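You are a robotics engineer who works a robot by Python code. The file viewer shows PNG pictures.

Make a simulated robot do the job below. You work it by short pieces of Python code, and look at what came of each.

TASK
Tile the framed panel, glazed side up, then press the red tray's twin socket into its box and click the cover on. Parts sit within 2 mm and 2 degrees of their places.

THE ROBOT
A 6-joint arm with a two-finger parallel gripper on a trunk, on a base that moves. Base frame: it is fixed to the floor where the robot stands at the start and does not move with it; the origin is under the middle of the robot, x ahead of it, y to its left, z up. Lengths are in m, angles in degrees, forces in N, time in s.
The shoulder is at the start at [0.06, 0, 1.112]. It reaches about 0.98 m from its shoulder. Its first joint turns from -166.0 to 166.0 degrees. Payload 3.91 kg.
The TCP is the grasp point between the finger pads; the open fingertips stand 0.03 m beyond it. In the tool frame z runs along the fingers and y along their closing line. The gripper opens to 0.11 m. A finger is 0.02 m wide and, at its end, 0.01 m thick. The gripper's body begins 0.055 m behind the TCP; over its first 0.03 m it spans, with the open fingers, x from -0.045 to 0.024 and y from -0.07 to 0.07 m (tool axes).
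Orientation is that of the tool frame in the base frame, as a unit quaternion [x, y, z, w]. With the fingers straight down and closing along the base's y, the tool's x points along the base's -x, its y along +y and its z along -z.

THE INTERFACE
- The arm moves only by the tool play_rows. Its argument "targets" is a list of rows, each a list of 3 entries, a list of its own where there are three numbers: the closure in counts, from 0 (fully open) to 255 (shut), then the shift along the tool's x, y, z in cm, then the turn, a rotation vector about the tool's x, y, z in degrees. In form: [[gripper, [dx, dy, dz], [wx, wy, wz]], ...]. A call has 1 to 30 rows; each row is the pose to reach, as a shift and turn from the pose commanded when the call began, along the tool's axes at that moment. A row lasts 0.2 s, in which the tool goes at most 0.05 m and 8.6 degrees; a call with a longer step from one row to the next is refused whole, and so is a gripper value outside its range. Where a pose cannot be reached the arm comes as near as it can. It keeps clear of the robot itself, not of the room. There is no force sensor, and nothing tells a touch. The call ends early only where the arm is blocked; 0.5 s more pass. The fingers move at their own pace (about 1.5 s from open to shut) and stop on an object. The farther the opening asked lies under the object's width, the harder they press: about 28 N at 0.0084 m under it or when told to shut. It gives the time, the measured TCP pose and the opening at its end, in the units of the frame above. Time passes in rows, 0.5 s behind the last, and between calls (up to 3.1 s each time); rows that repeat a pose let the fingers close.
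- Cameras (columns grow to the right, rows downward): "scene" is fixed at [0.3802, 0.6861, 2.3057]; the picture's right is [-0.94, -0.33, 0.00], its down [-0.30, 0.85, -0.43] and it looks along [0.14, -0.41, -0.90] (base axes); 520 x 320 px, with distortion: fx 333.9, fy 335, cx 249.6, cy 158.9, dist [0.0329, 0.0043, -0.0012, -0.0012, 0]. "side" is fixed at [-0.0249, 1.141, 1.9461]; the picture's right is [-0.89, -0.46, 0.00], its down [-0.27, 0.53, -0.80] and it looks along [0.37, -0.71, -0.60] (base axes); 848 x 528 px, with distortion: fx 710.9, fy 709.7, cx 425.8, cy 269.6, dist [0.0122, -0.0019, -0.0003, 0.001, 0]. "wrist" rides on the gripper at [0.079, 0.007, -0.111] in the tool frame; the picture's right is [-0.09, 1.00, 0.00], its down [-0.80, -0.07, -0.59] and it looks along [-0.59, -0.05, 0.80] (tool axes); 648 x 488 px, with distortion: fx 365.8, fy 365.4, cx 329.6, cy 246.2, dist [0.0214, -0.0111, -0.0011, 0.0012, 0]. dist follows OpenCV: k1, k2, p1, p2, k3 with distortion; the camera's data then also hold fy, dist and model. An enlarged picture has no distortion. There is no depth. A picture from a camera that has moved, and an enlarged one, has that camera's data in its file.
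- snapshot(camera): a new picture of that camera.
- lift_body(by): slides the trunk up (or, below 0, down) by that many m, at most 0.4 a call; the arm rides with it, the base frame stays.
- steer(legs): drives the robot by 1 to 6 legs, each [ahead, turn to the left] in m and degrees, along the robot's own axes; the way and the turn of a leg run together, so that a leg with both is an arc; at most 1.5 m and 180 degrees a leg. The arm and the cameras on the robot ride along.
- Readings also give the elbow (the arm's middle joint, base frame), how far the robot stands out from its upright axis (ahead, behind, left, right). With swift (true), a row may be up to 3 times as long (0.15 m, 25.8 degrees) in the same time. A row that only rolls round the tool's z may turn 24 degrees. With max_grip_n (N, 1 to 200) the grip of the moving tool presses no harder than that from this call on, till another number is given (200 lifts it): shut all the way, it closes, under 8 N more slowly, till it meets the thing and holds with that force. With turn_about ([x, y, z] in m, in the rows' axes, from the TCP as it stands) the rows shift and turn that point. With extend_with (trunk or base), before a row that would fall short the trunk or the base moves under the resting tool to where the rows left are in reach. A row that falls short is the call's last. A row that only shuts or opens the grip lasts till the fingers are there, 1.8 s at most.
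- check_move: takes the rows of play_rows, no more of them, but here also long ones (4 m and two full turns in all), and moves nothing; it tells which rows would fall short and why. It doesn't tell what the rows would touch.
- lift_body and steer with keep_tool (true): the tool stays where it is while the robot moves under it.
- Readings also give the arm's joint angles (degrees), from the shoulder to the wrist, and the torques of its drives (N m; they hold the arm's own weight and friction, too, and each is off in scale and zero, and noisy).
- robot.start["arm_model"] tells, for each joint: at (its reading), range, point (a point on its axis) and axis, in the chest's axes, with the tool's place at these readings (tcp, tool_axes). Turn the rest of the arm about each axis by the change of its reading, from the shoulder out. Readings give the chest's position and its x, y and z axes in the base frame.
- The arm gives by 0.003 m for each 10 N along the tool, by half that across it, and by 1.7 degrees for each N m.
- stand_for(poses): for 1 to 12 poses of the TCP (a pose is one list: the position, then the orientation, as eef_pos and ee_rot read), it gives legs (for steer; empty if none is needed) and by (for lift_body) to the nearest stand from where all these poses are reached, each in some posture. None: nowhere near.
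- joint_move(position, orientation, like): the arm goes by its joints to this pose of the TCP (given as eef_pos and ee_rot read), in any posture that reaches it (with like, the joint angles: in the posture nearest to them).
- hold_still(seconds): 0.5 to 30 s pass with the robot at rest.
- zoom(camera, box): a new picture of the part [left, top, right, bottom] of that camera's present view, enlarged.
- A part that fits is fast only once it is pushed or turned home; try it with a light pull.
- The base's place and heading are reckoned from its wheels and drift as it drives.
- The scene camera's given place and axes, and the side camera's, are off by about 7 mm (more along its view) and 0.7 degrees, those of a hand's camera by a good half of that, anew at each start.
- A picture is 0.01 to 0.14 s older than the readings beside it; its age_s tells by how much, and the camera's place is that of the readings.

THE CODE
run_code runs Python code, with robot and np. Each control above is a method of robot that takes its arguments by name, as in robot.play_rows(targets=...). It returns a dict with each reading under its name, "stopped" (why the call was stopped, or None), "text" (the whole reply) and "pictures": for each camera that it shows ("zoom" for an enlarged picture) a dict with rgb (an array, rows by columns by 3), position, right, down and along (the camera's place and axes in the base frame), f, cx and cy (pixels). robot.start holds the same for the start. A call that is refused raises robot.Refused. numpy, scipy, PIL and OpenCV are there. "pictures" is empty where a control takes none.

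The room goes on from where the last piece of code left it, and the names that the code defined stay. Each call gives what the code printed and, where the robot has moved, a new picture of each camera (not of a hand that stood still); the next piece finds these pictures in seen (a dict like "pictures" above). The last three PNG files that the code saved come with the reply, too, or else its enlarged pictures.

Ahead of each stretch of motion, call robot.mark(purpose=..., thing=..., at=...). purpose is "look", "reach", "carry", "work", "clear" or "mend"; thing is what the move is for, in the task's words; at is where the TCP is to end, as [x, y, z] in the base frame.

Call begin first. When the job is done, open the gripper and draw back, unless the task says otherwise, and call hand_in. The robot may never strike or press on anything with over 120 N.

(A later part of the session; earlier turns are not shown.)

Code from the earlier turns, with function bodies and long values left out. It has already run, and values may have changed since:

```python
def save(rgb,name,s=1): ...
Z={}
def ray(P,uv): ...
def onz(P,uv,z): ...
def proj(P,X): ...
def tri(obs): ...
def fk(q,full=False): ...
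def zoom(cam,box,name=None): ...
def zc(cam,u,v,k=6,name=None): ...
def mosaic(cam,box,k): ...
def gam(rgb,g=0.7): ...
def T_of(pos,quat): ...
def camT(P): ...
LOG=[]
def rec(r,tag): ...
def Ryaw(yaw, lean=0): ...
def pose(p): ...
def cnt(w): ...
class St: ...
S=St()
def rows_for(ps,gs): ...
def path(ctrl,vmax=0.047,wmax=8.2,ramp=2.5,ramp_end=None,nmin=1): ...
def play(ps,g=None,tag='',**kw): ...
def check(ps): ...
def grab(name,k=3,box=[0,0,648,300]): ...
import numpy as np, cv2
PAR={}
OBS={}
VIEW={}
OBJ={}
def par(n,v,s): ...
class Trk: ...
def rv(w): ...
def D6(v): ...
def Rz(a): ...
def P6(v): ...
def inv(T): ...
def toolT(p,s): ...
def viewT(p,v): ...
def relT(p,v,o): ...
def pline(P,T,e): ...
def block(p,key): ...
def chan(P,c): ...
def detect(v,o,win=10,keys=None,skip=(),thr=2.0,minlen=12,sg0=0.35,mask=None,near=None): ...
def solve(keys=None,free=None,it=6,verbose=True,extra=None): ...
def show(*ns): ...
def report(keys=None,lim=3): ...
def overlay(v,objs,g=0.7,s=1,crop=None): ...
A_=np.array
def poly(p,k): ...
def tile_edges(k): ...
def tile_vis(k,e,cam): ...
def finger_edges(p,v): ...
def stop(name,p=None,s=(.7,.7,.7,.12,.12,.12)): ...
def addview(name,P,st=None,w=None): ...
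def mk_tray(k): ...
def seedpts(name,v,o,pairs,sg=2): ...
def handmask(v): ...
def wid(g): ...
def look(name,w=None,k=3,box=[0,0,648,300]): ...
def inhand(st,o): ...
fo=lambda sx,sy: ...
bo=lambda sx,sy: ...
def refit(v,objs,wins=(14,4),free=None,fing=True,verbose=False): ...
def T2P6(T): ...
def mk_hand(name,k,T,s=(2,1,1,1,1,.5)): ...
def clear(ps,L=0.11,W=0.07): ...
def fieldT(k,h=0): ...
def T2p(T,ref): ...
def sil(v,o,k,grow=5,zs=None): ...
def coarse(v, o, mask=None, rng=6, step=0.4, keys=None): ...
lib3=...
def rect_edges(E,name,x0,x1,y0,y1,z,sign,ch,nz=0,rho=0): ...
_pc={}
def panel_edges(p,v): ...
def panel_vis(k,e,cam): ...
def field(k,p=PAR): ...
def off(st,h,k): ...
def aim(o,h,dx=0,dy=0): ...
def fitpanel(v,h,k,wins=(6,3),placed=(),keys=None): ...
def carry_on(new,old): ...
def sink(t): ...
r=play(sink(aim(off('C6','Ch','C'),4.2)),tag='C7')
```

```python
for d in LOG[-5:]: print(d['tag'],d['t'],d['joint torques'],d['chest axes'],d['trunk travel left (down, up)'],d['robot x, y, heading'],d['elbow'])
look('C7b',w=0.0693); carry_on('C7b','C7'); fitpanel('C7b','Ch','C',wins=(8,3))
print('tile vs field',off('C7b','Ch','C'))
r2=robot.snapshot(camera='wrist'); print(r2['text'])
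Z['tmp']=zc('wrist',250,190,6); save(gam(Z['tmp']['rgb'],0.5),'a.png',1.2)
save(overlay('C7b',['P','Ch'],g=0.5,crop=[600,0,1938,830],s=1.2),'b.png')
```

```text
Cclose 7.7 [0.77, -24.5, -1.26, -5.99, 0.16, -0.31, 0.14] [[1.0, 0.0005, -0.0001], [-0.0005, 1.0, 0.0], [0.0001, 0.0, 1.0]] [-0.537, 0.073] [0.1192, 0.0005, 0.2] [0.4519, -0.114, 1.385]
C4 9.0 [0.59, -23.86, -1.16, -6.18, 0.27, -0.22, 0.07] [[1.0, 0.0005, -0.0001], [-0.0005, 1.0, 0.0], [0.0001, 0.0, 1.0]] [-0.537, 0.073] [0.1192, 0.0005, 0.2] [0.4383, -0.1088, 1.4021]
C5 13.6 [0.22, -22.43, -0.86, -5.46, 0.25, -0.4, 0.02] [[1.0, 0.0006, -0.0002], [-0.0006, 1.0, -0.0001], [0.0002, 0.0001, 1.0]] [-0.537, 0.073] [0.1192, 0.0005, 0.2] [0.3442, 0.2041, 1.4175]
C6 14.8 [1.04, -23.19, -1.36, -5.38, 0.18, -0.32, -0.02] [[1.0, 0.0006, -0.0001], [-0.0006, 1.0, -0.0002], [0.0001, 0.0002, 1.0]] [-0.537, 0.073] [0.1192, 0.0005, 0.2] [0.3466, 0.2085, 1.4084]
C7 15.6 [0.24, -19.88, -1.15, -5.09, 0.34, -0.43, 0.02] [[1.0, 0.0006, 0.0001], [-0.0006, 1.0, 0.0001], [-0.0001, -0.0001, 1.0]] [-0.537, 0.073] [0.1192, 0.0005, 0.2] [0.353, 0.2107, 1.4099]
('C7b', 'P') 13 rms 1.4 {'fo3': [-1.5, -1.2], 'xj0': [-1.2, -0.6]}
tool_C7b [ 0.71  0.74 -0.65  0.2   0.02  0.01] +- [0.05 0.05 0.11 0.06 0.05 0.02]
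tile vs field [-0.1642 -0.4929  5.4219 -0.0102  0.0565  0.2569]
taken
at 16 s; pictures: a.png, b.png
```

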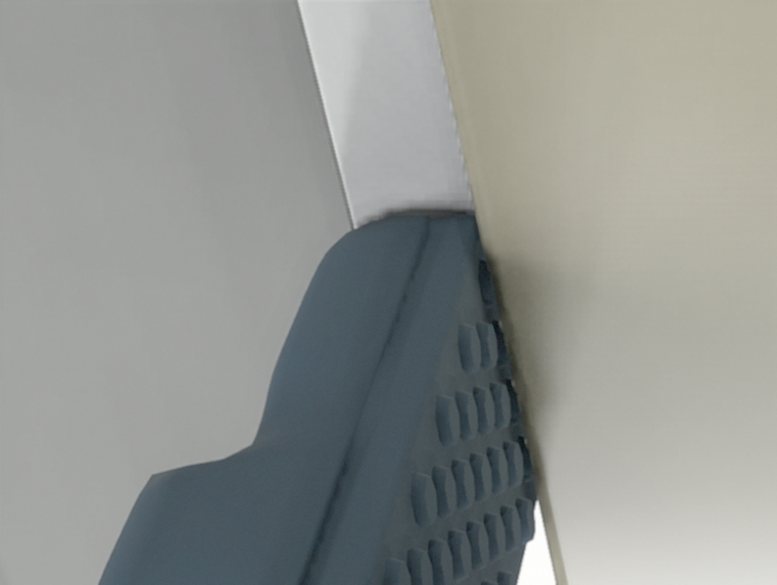

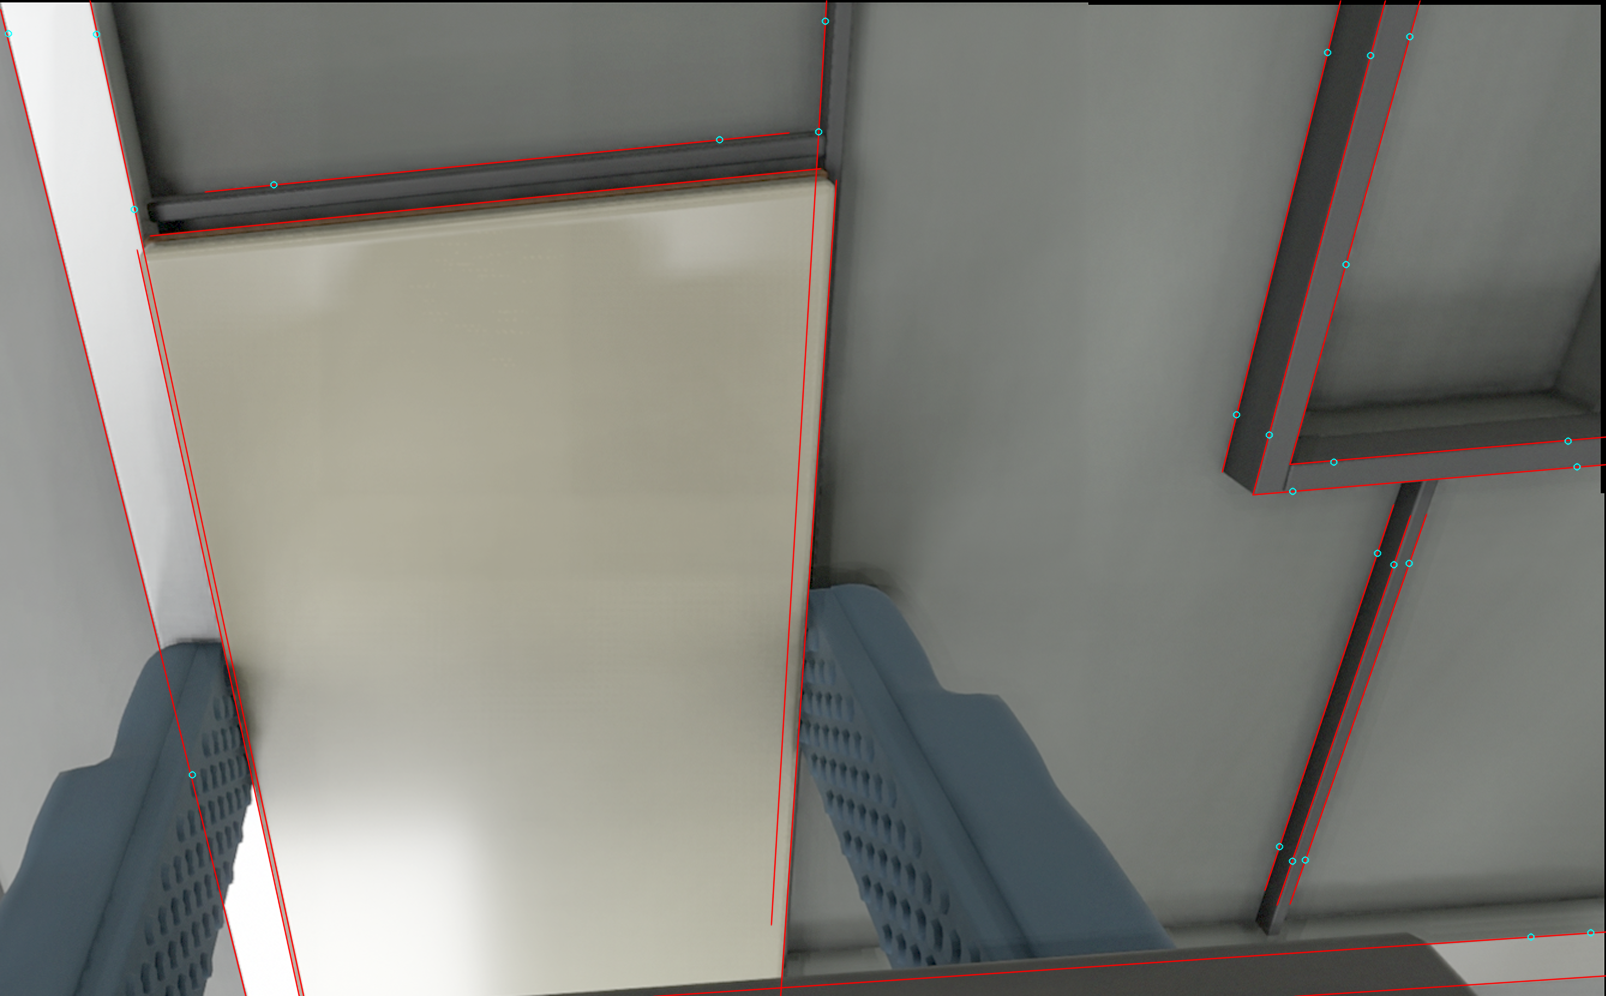

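```python
robot.mark(purpose='clear',thing='small plain tile',at=list(S.p[:3]+[0,0,0.001]))
t=S.p+[0,0,0.0011,0,0]
r=play([t,t],g=[S.g,cnt(0.077)],tag='C8')
print(r['joint torques'])
def mk_placed(k):
    par('q'+k,np.zeros(6),[2,2,3,1,2,2])
    def ps(p,k=k):
        x,y=field(k,p); return P6(p['pP'])@D6([x,y,p['tdim'][3],0,0,0])@P6(p['q'+k])
    OBJ[k+'p']=dict(pose=ps,edges=tile_edges(k),vis=tile_vis)
mk_placed('C')
look('C8'); carry_on('C8','C6'); fitpanel('C8',None,None,wins=(10,3),placed=['Cp'])
save(overlay('C8',['Cp'],g=0.6,crop=[600,0,1500,870],s=1.2),'a.png')
Z['tmp']=zc('side',360,432,6); save(gam(Z['tmp']['rgb'],0.6),'b.png',1.5)
Z['tmp']=zc('wrist',420,50,6); save(gam(Z['tmp']['rgb'],0.45),'c.png',1.2)
```

```text
C8 rows 2 t 16.5 stopped None cmd [ 0.4884  0.3804  0.9016 87.9771  0.    ] err mm [-0.2 -0.2  1. ] rot(tool) [ 0.    0.16 -0.08] w 0.0772 q [-51.0, 37.0, 0.0, 113.1, 0.2, 29.8, 142.8] chest [0.1199, 0.0001, 1.113]
[1.27, -20.79, -0.76, -4.85, 0.3, -0.39, 0.07]
('C8', 'P') 13 rms 1.2 {'fo3': [-1.1, -0.5], 'xj0': [-1.2, -0.5]}
tool_C8 [ 0.67  0.82 -0.06  0.04  0.05 -0.02] +- [0.05 0.05 0.1  0.06 0.05 0.02]
at 17 s; pictures: scene, wrist, side, a.png, b.png, c.png
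```

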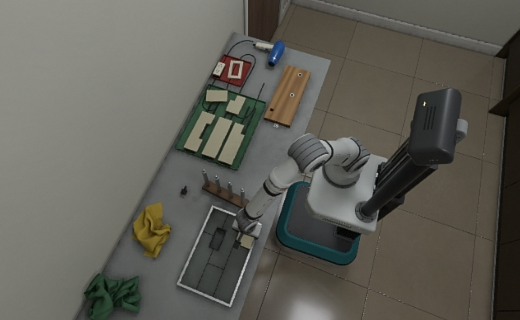

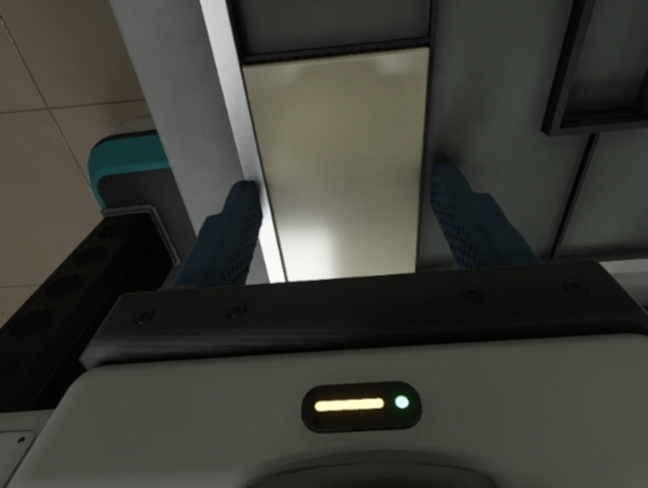

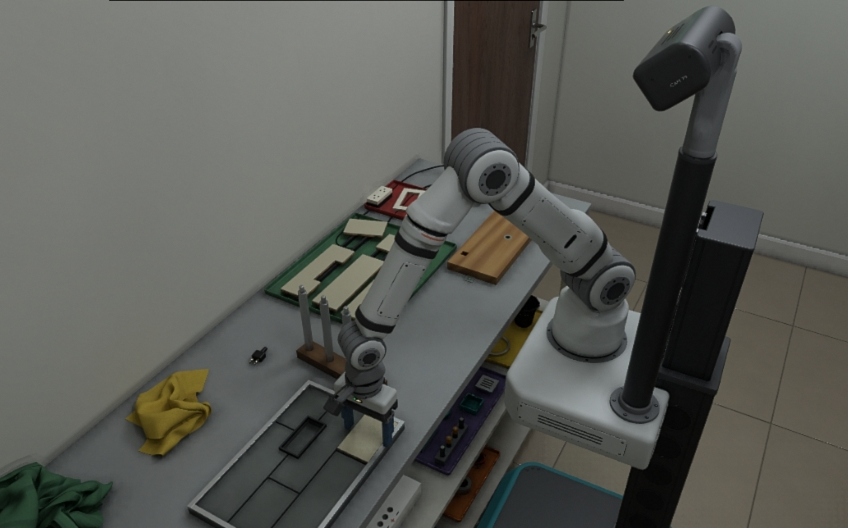

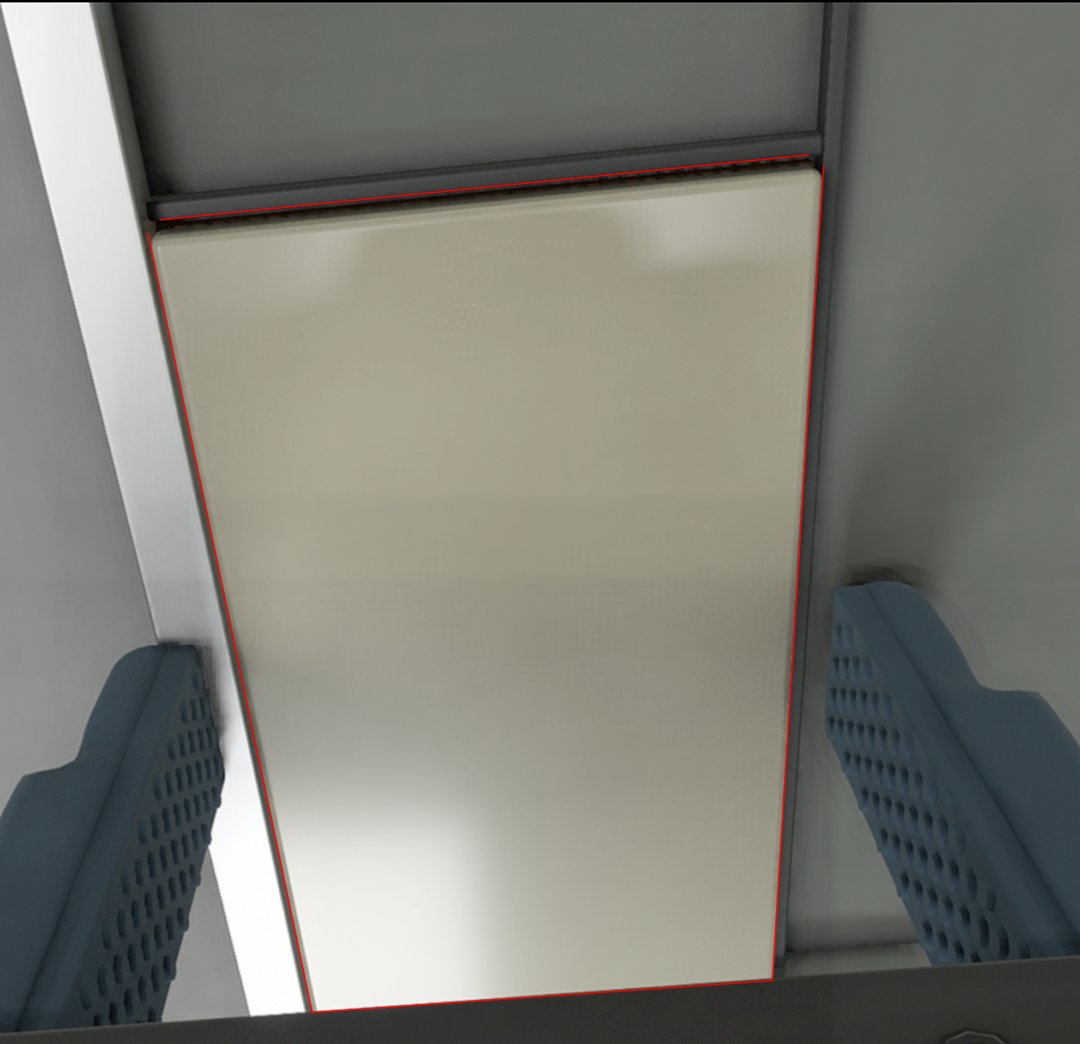

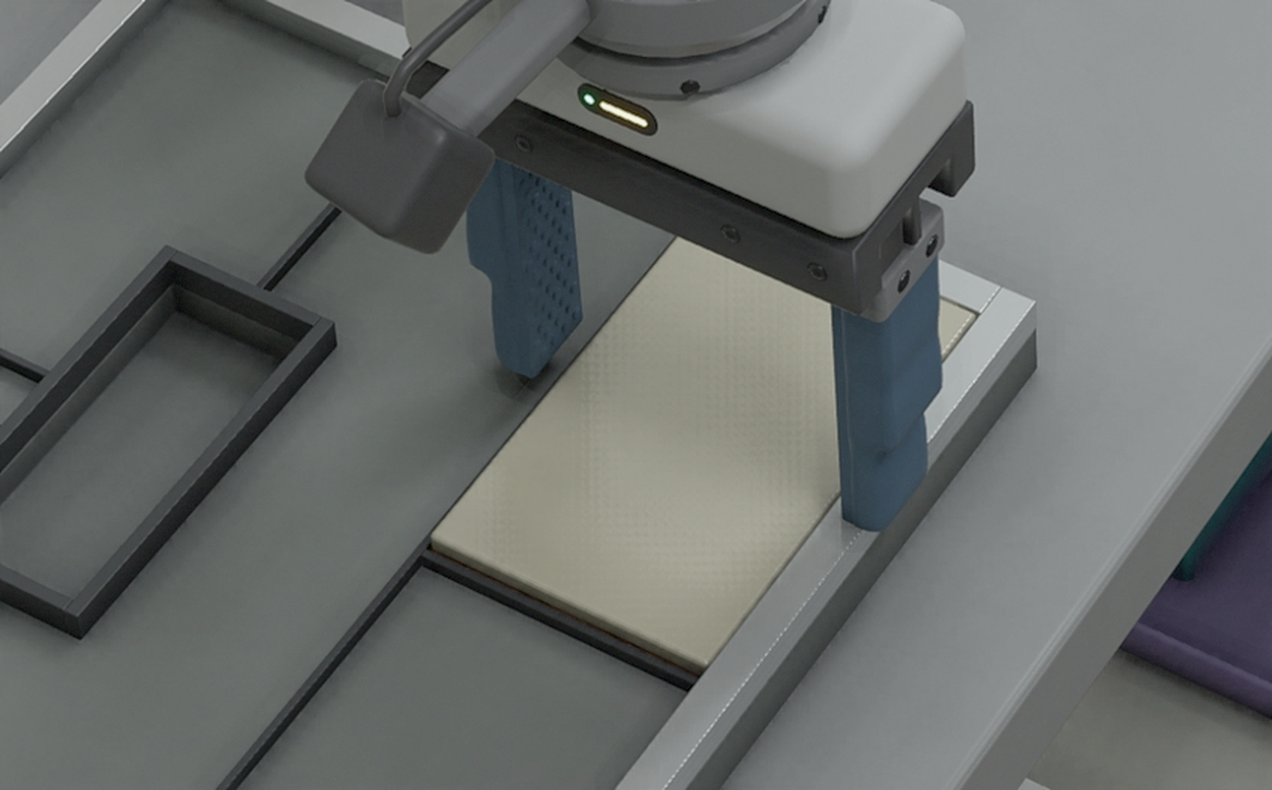

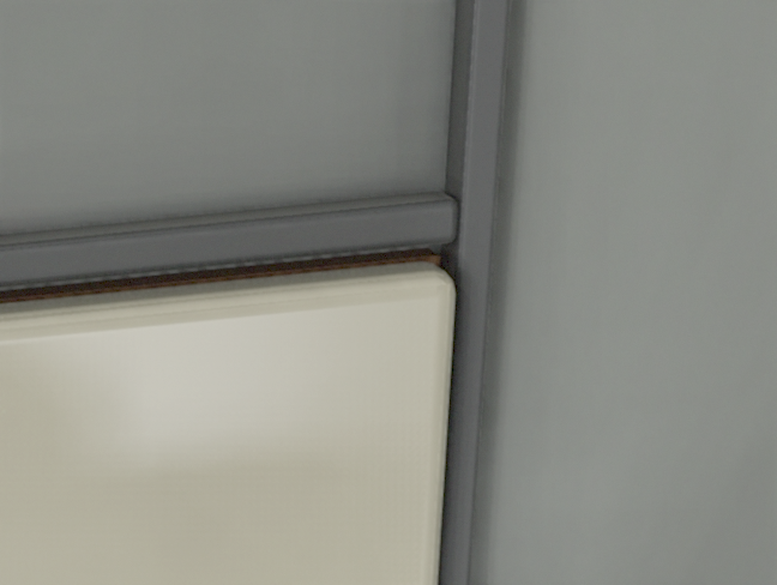

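```python
pA=PAR['pA']; zt=PAR['ztray'][0]/1e3
tg=[pA[0]/1e3,pA[1]/1e3,zt+0.039,270+pA[2]]
robot.mark(purpose='reach',thing='second small plain tile',at=[tg[0],tg[1],zt+0.027])
p0=S.p.copy()
ps=path([[p0[0],p0[1],1.0,p0[3]],[0.43,0.34,1.13,100],[0.56,0.02,1.13,150],[0.85,-0.23,1.04,tg[3]],[tg[0],tg[1],0.97,tg[3]],tg],ramp=2,ramp_end=4)
print(len(ps),clear(ps,0.02,0.09))
if clear(ps,0.02,0.09)[0]>0.03:
    r=play(ps,tag='A1'); look('A1')
    d=coarse('A1','A',rng=4); print(d); PAR['tool_A1'][:3]-=inv(toolT(PAR,'A1'))[:3,:3]@OBJ['A']['pose'](PAR)[:3,:3]@np.r_[d,0]
    refit('A1','AB',wins=(8,3)); report([('A1','A'),('A1','B'),('A1','fing')]); show('tool_A1'); print(inhand('A1','A'))
    save(overlay('A1',['A','B','D','fing']),'a.png')
```

```text
25 (0.035, array([  0.475,   0.251,   1.114, 113.152,   0.   ]))
A1 rows 25 t 22.1 stopped None cmd [  0.8719  -0.2466   0.9128 197.6086   0.    ] err mm [ 0.   1.1 -0.2] rot(tool) [-0.19 -0.26  0.  ] w 0.0773 q [19.8, 66.2, 0.0, 48.6, 0.3, 65.1, -37.5] chest [0.12, 0.0, 1.113]
[-1.6  0.4]
('A1', 'A') 4 rms 0.3 {}
('A1', 'B') 1 rms 0.1 {}
('A1', 'fing') 6 rms 1.6 {'rfar': [1.5, -0.5]}
tool_A1 [ 0.75 -1.57 -0.31  0.02 -0.07  0.07] +- [0.06 0.08 0.09 0.09 0.06 0.03]
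[[-0.0013 -1.     -0.0012 -0.0007]
 [-1.      0.0013 -0.0004  0.0016]
 [ 0.0004  0.0012 -1.      0.0393]
 [ 0.      0.      0.      1.    ]]
at 22 s; pictures: scene, wrist, side, a.png
```

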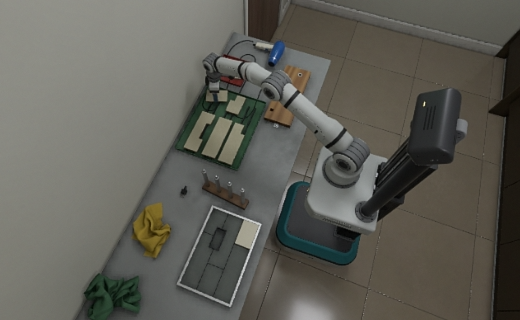

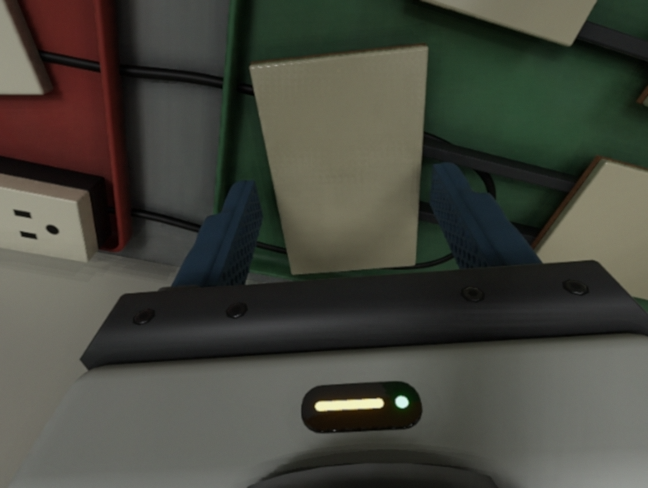

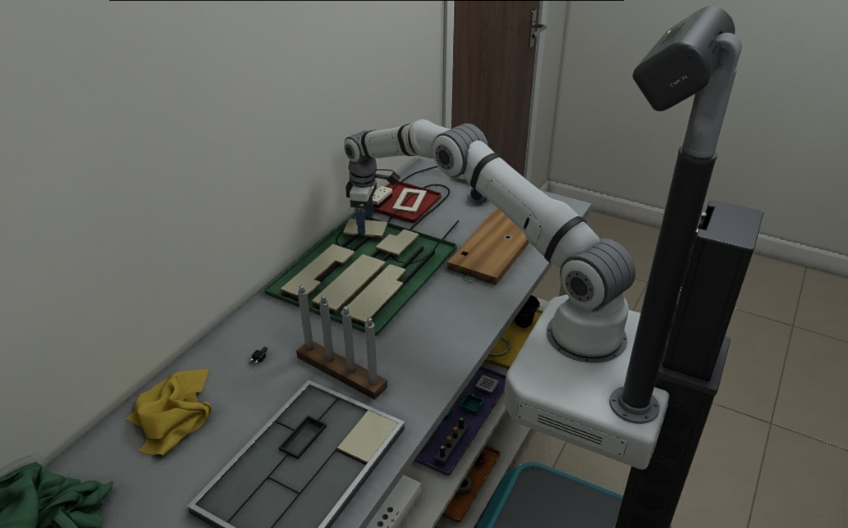

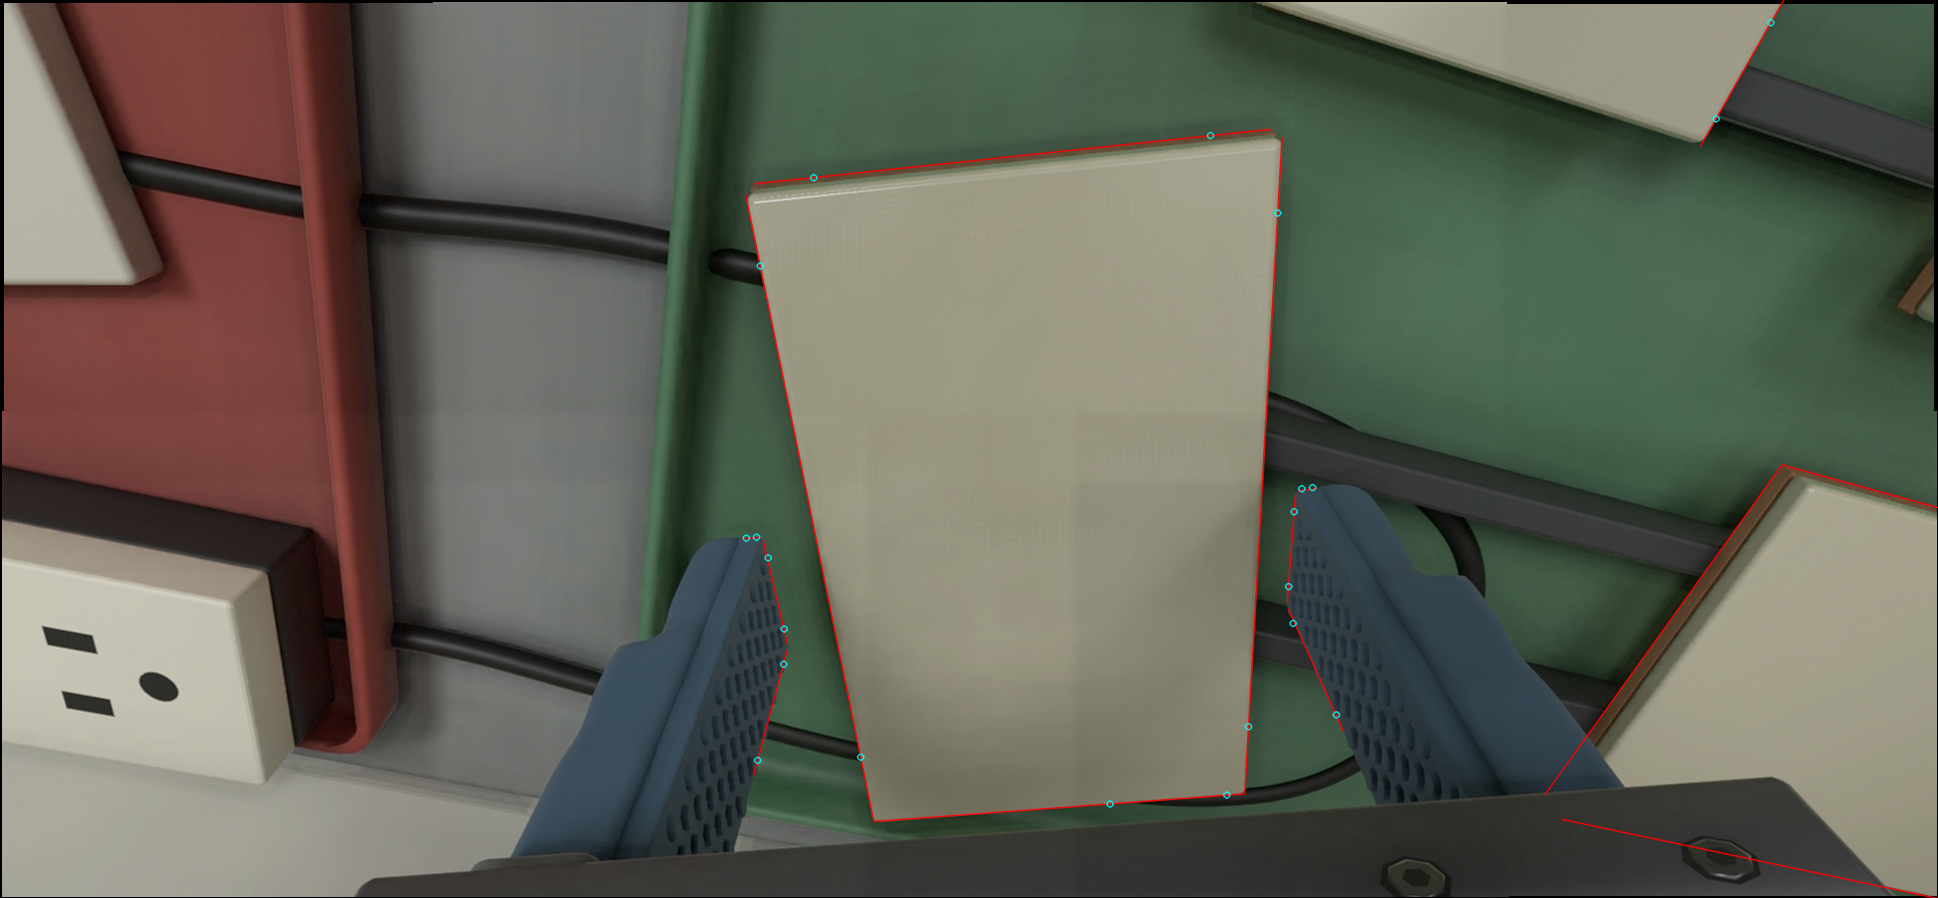

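```python
OBS[('A1','D')]=detect('A1','D',win=6)
for k in [('C2b','B'),('C2b','C'),('C2b','fing'),('C7','P'),('C3','fing'),('A1','fing')]: OBS.pop(k,None)
solve(it=5); show('wrist','tdim','fing','pan','pA','pD','tool_A1'); print(inhand('A1','A')[:3,3])
def grasp(st,o,depth,tag,w=0.07,at=(0,0)):
    T=inhand(st,o); c=T[:3,:3]@np.array([at[0],at[1],0])*1e-3+T[:3,3]
    d=c-[0,0,0.03-depth*1e-3]; t=S.p.copy(); t[:3]+=pose(S.p)[:3,:3]@d
    t[3]-=np.degrees(np.arctan(T[1,1]/T[0,1]))
    a=t.copy(); a[2]=S.p[2]+(t[2]-S.p[2])*0.3; b=t.copy(); b[2]=S.p[2]+(t[2]-S.p[2])*0.78
    return play([a,b,t,t,t],g=[S.g]*4+[cnt(w-0.012)],tag=tag)
r=grasp('A1','A',3.0,'A2')
look('A2',w=r['grip_width']); carry_on('A2','A1'); refit('A2','BD',wins=(10,3),fing=False); show('tool_A2')
mk_hand('Ah','A',inhand('A2','A'),s=(1,1,1,.3,.3,.5)); refit('A2',['Ah'],wins=(10,3),free=['hAh'],fing=False); show('hAh'); print(OBJ['Ah']['pose'](PAR),OBS[('A2','Ah')].keys())
save(overlay('A2',['Ah','B','D','fing']),'a.png')
Z['tmp']=zc('side',360,432,6); save(gam(Z['tmp']['rgb'],0.6),'b.png',1.2)
```

```text
chi2/n 0.26 n 484 params 140
wrist [-6.77  5.55 -6.84  0.25  0.11  0.43] +- [0.14 0.15 0.23 0.05 0.04 0.02]
tdim [ 70.19 109.32 221.59   7.9    1.05] +- [0.09 0.13 0.21 0.17 0.28]
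fing [0.73 9.57 9.66] +- [0.07 0.04 0.07]
pan [217.89 335.21   8.48   7.44   1.82   3.67  36.57  56.04] +- [0.35 0.39 0.19 0.16 0.03 0.05 0.05 0.07]
pA [ 871.61 -245.99  -72.32] +- [0.35 0.35 0.06]
pD [875.38 -22.97 177.85] +- [0.34 0.32 0.06]
tool_A1 [ 0.64 -0.94 -0.34 -0.01 -0.08  0.02] +- [0.33 0.37 0.28 0.09 0.07 0.05]
[-0.0005  0.0016  0.039 ]
A2 rows 5 t 23.6 stopped None cmd [  0.8719  -0.2449   0.9008 197.7071   0.    ] err mm [-0.4  1.3 -0.5] rot(tool) [-0.21 -0.15  0.1 ] w 0.0691 q [19.6, 67.0, 0.0, 49.0, 0.2, 64.0, -37.3] chest [0.1201, 0.0001, 1.113]
tool_A2 [ 0.17 -0.09  0.23  0.01  0.01  0.02] +- [0.3  0.25 0.45 0.1  0.1  0.08]
hAh [-0.85  0.36 -0.11 -0.1  -0.07  0.01] +- [0.05 0.03 0.12 0.14 0.25 0.03]
[[-0.0002 -1.     -0.0016  0.0001]
 [-1.      0.0002  0.0009  0.    ]
 [-0.0009  0.0016 -1.      0.0266]
 [ 0.      0.      0.      1.    ]] dict_keys(['b0', 't1', 't3'])
at 24 s; pictures: scene, wrist, side, a.png, b.png
```

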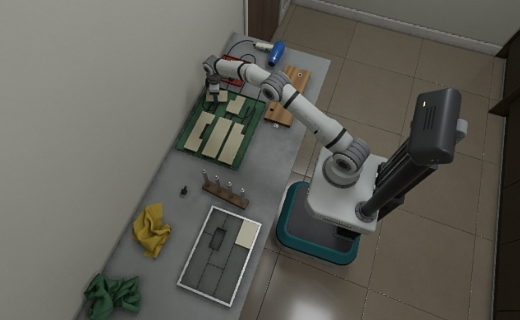

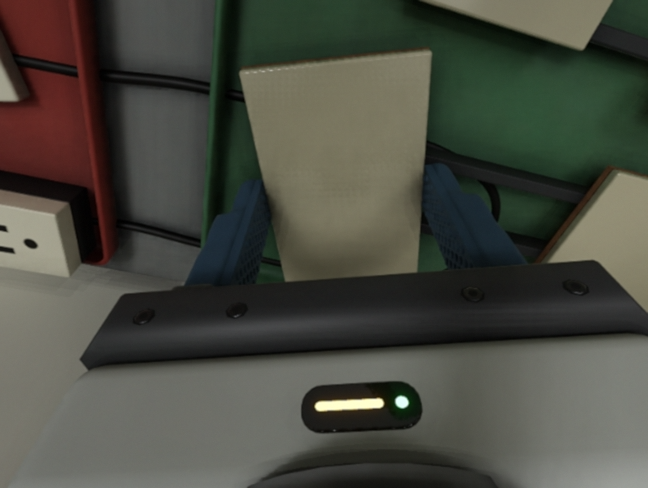

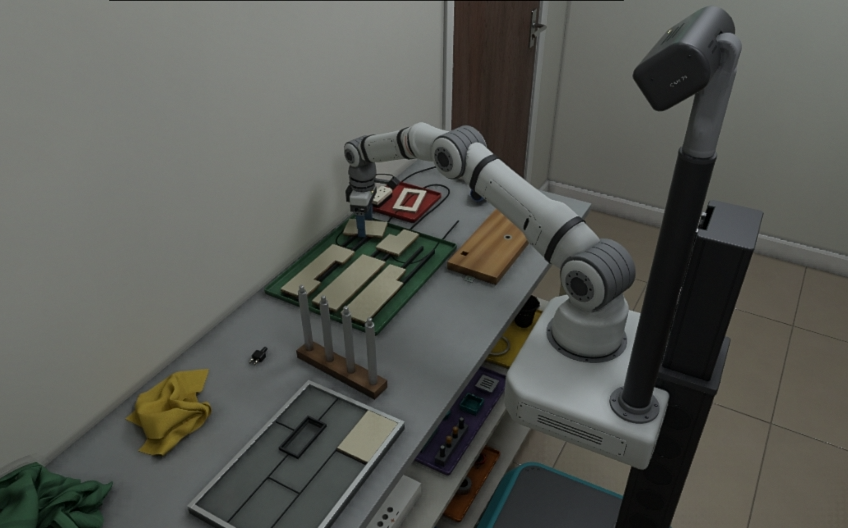

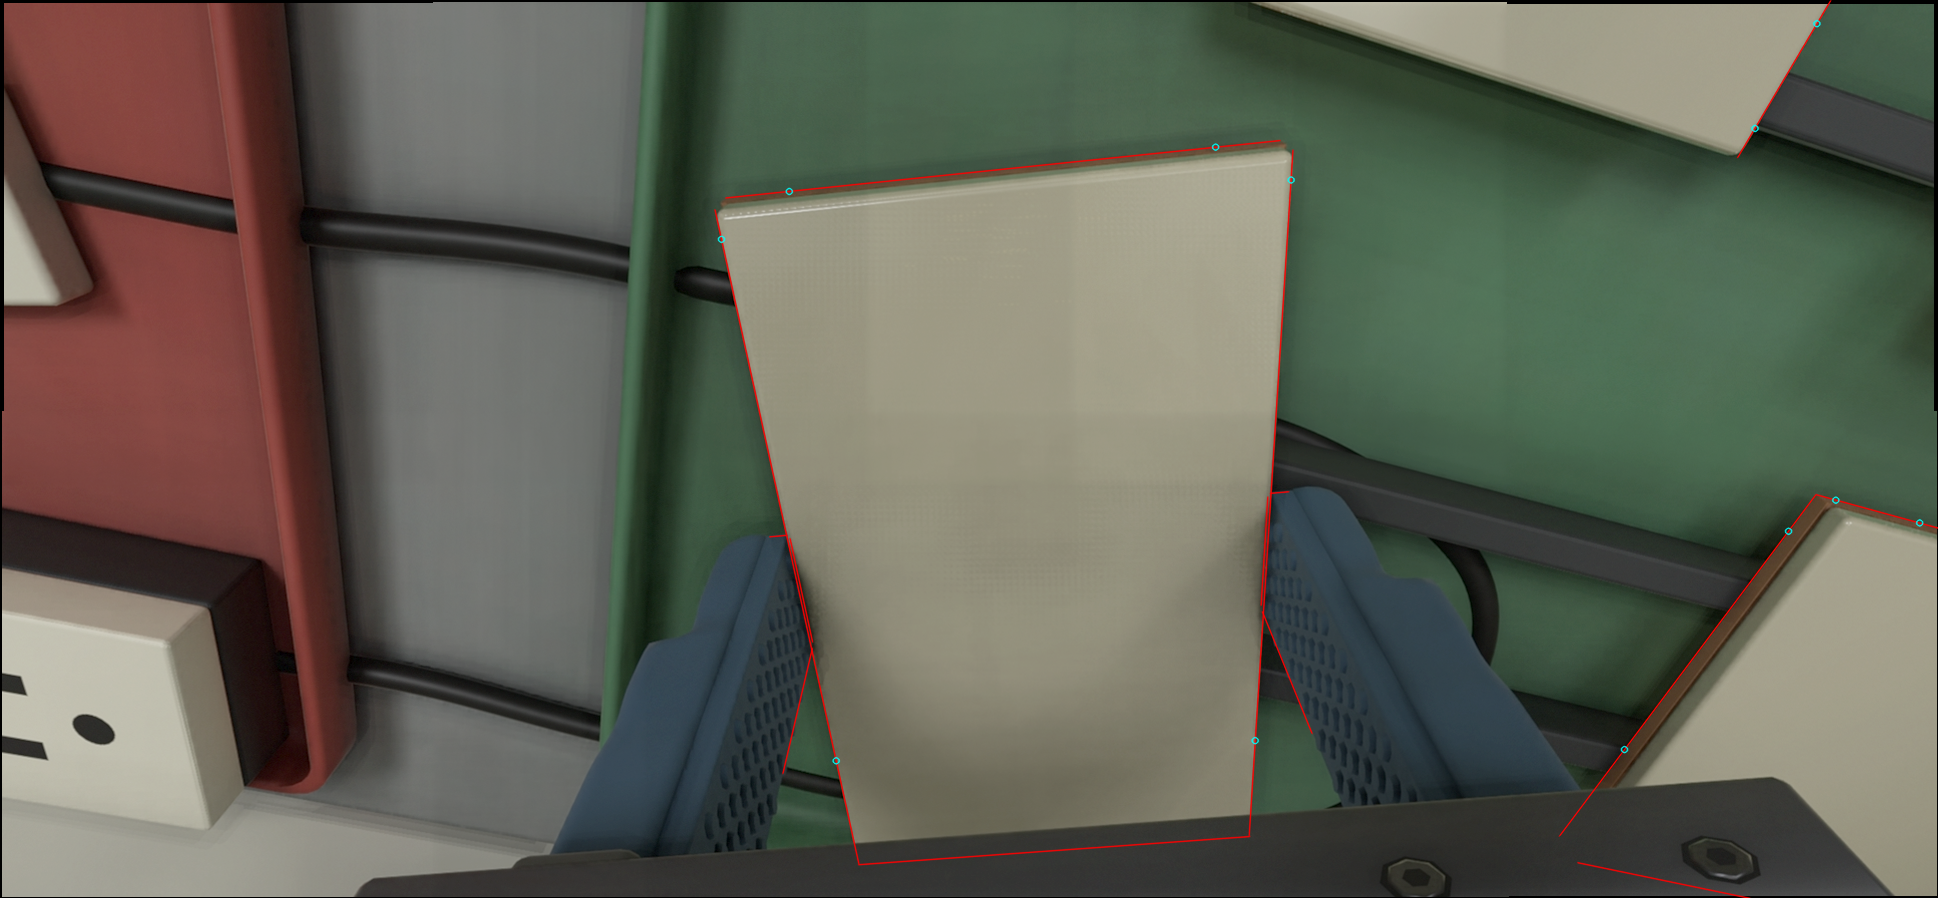

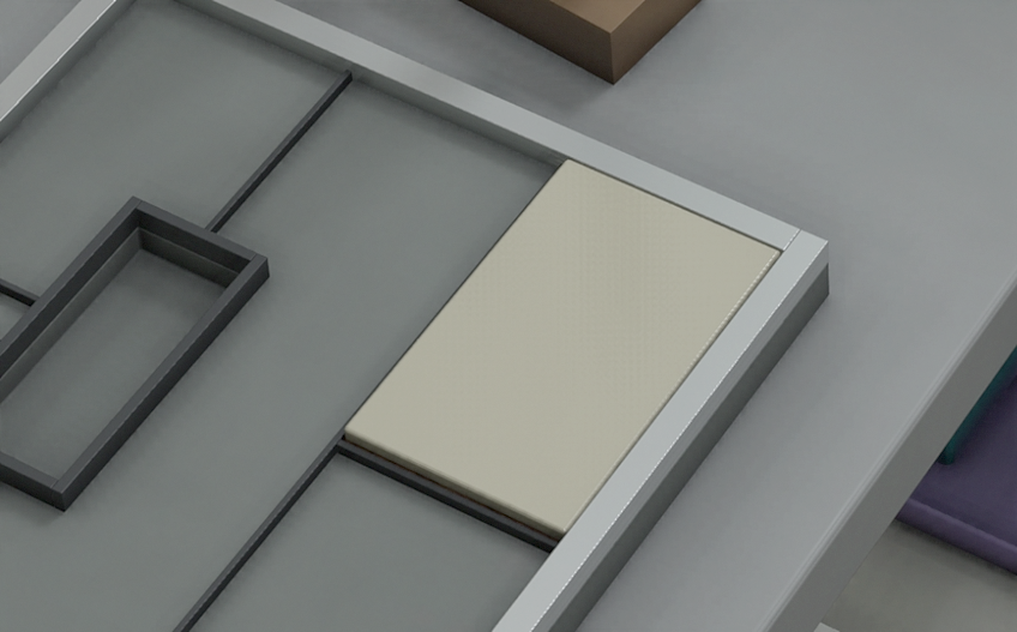

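```python
def target(h,k,hh,ref,flip=None):
    best=None
    for f in ([0,180] if k in 'ACE' else [0]):
        T=fieldT(k,hh)@Rz(f)@inv(OBJ[h]['pose'](PAR)); t=T2p(T,ref)
        if best is None or abs(t[3]-ref)<abs(best[3]-ref): best=t
    return best
tg=target('Ah','A',14,268); print(tg)
robot.mark(purpose='carry',thing='second small plain tile',at=list(tg[:3]-[0,0,0.013]))
p0=S.p.copy()
ps=path([[p0[0],p0[1],0.97,p0[3]],[0.80,-0.13,1.10,210],[0.66,0.16,1.17,245],[0.58,0.55,1.15,tg[3]],[tg[0],tg[1],0.98,tg[3]],tg],ramp=3,ramp_end=4)
print(len(ps),clear(ps),check(ps[:30]))
if clear(ps)[0]>0.03 and len(ps)<=30:
    r=play(ps,tag='A3'); look('A3',w=r['grip_width'])
    def firstfit(v,h,k,placed=()):
        m=VIEW[v]['mask']|sil(v,h,k)
        for o in placed: m=m|sil(v,o,o[0],grow=10)
        d=coarse(v,'P',m,rng=4); print('coarse',d); PAR['tool_'+v][:3]-=inv(toolT(PAR,v))[:3,:3]@OBJ['P']['pose'](PAR)[:3,:3]@np.r_[d,0]
        fitpanel(v,h,k,wins=(6,3),placed=placed)
    firstfit('A3','Ah','A')
    print('tile vs field',off('A3','Ah','A'))
    print({k:v[0].round(1).tolist() for k,v in detect('A3','Ah',win=5).items()}, {k:v[0].round(1).tolist() for k,v in OBS[('A2','Ah')].items()})
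    save(overlay('A3',['P','Ah'],g=0.5),'a.png')
```

```text
[  0.5703   0.6026   0.911  267.8452   0.    ]
28 (0.069, array([  0.676,   0.16 ,   1.153, 241.476,   0.   ])) every row is in reach
A3 rows 28 t 29.7 stopped None cmd [  0.5703   0.6026   0.911  267.8452   0.    ] err mm [-1.7 -0.4 -2.2] rot(tool) [-0.16  0.17 -0.05] w 0.0692 q [-57.1, 63.3, 0.0, 55.1, 0.1, 61.9, -30.9] chest [0.12, 0.0003, 1.113]
coarse [-0.   0.4]
('A3', 'P') 7 rms 1.6 {'fj3': [-0.2, -1.7]}
tool_A3 [ 0.15  0.31  1.15 -0.16  0.09 -0.1 ] +- [0.05 0.05 0.04 0.03 0.04 0.02]
tile vs field [-0.3698 -0.2361 12.8483  0.098  -0.1927  0.1304]
{'b0': [[1215.2, 146.4], [788.8, 190.6]], 't1': [[720.2, 234.5], [836.5, 764.7]], 't3': [[1254.9, 739.4], [1290.6, 181.6]]} {'b0': [[1215.2, 146.7], [788.9, 191.0]], 't1': [[721.0, 238.8], [835.7, 760.3]], 't3': [[1254.7, 740.2], [1290.7, 179.5]]}
at 30 s; pictures: scene, wrist, side, a.png
```

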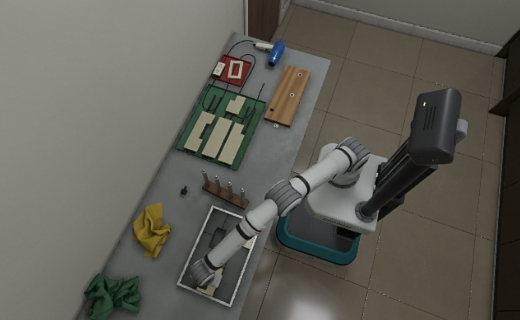

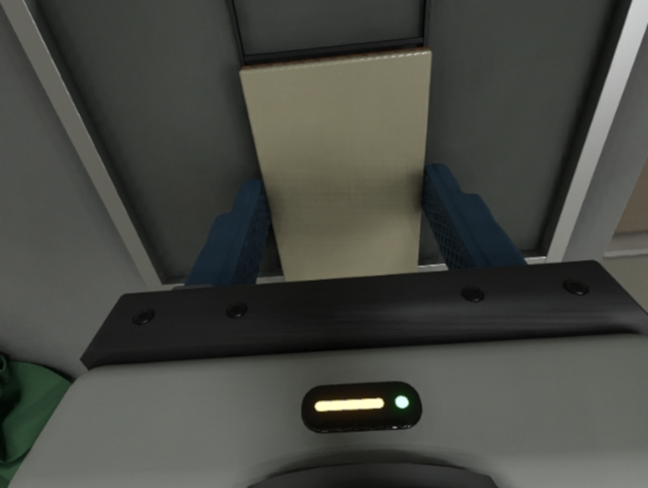

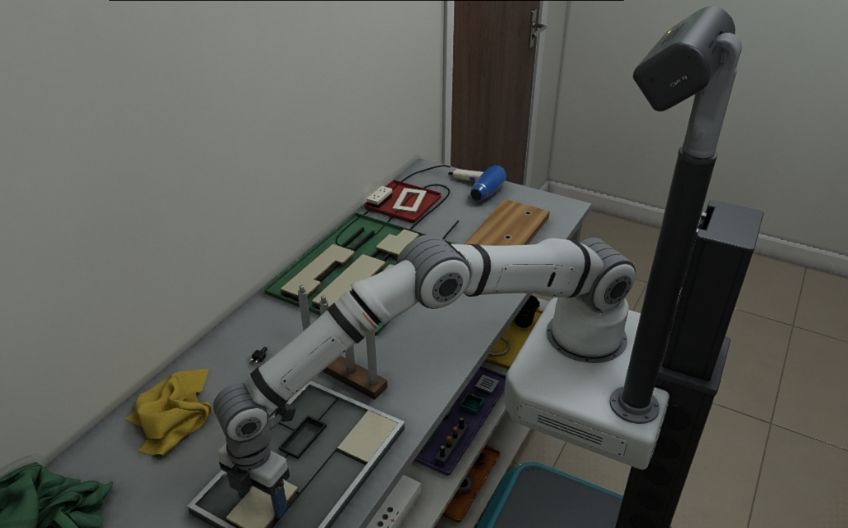

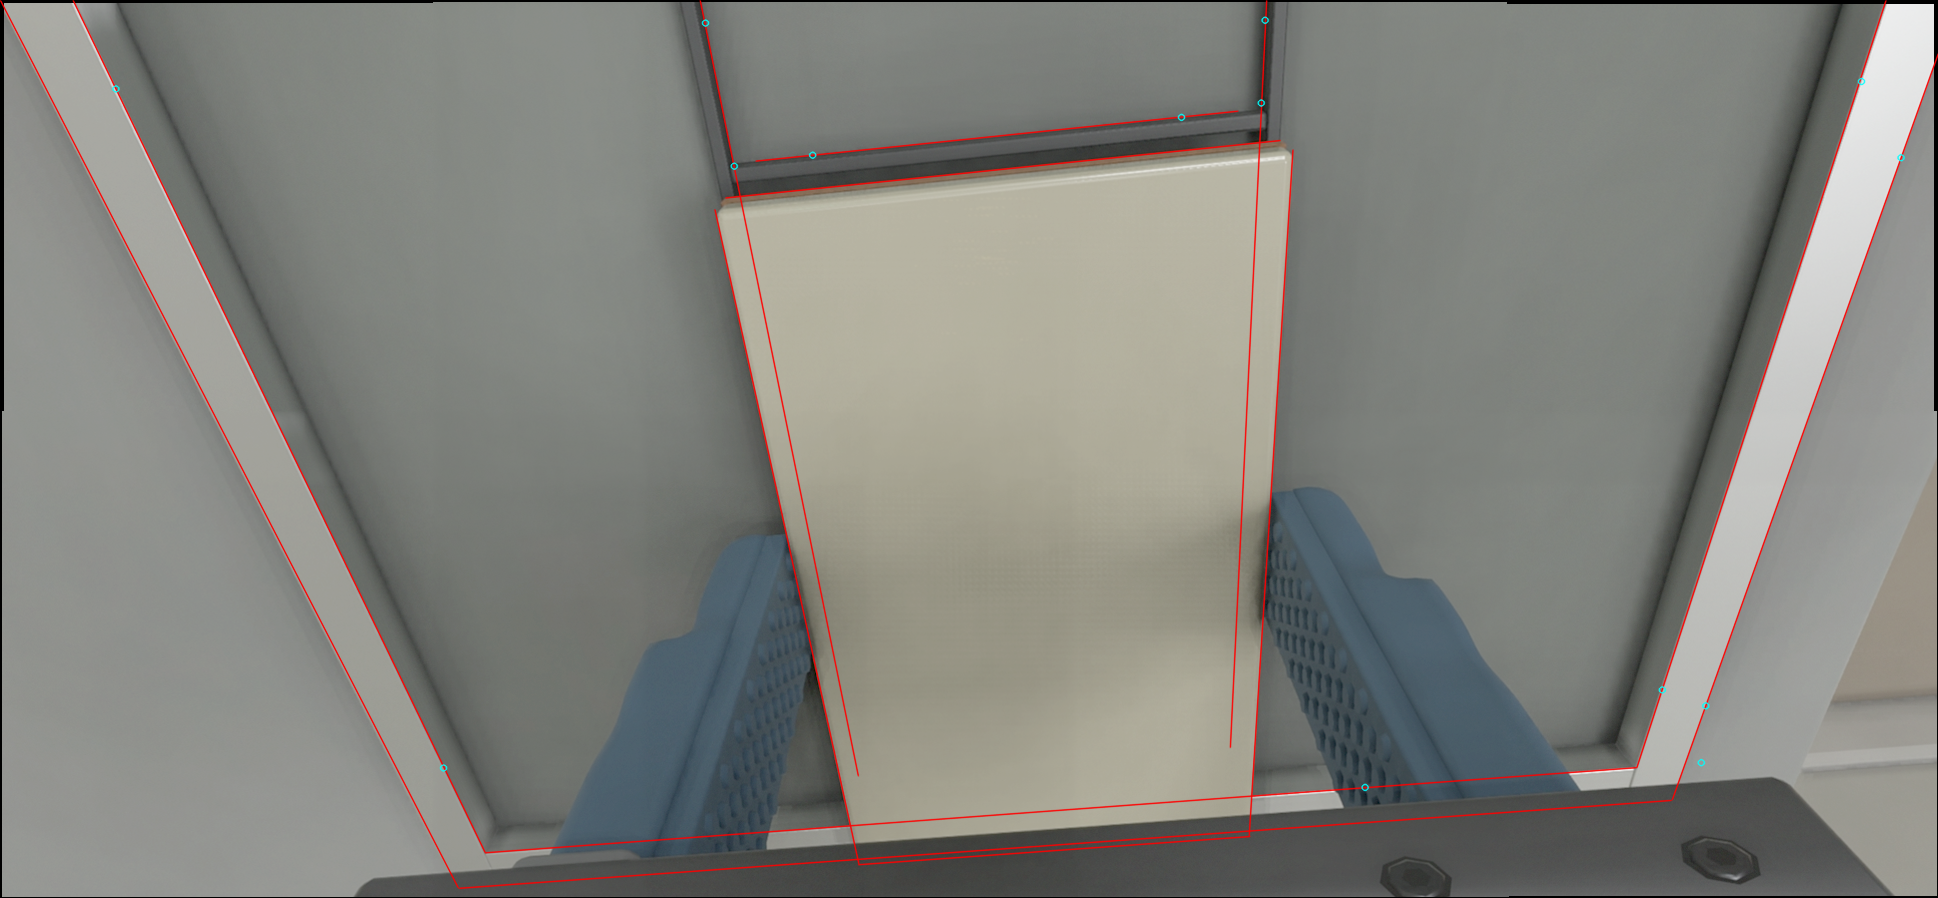

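```python
solve(it=5); report([k for k in OBS if k[1]=='P'],3); show('pan','box','bev','tdim','pP')
o=off('A3','Ah','A'); print(o)
def sink(t,n=4):
    fr={3:[0.2,0.7,1],4:[0.15,0.5,0.82,1],5:[0.12,0.38,0.66,0.88,1]}[n]
    return [np.r_[t[:2],S.p[2]+(t[2]-S.p[2])*f,t[3:]] for f in fr]
r=play(sink(aim(o,1.2)),tag='A4'); print(r['joint torques'],LOG[-2]['joint torques'])
look('A4',w=r['grip_width']); carry_on('A4','A3'); fitpanel('A4','Ah','A',wins=(8,3))
print('tile vs field',off('A4','Ah','A'))
print({k:v[0].round(1).tolist() for k,v in detect('A4','Ah',win=5).items()})
save(overlay('A4',['P','Ah'],g=0.5),'a.png')
Z['tmp']=zc('side',255,490,6); save(gam(Z['tmp']['rgb'],0.6),'b.png',1.3)
```

```text
chi2/n 0.28 n 510 params 158
('S_panel', 'P') 36 rms 0.7 {}
('C_panel', 'P') 10 rms 0.7 {}
('C5', 'P') 16 rms 0.7 {}
('C6', 'P') 14 rms 0.8 {}
('C7b', 'P') 13 rms 0.7 {}
('C8', 'P') 13 rms 0.6 {}
('A3', 'P') 7 rms 1.1 {'fj3': [-0.0, -1.2]}
pan [218.12 335.24   8.39   7.62   1.83   3.67  36.57  56.07] +- [0.32 0.37 0.19 0.15 0.03 0.05 0.04 0.07]
box [ 36.56 -50.15  45.8   92.09   3.24   7.82] +- [0.06 0.07 0.07 0.11 0.02 0.04]
bev [-0.42 -0.02] +- [0.15 0.16]
tdim [ 70.2  109.32 221.55   7.9    1.06] +- [0.09 0.12 0.2  0.16 0.27]
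pP [566.13 490.68 862.64  -2.15   0.01  -0.02] +- [0.3  0.31 0.39 0.03 0.02 0.02]
[-0.4037 -0.3    12.9738  0.1153 -0.1809  0.0987]
A4 rows 4 t 30.9 stopped None cmd [  0.5707   0.6029   0.8992 267.7299   0.    ] err mm [-2.   0.3  0.1] rot(tool) [-0.16  0.17 -0.16] w 0.0692 q [-57.2, 64.3, 0.0, 54.9, 0.1, 61.0, -30.8] chest [0.12, 0.0003, 1.113]
[-0.06, -31.83, -1.27, -8.41, 0.34, -0.17, -0.07] [0.59, -31.9, -1.37, -8.52, 0.17, -0.15, 0.02]
('A4', 'P') 7 rms 1.9 {'fj3': [-0.1, -1.1], 'fo1': [1.4, 1.5]}
tool_A4 [-0.29  0.24  1.28 -0.12  0.08 -0.23] +- [0.04 0.06 0.04 0.03 0.04 0.03]
tile vs field [ 0.0185  0.3748  0.8161  0.1288 -0.1971  0.0927]
{'b0': [[1224.3, 148.6], [801.8, 191.9]], 't1': [[719.0, 230.0], [835.7, 761.1]], 't3': [[1254.9, 740.6], [1290.6, 183.9]]}
at 31 s; pictures: scene, wrist, side, a.png, b.png
```

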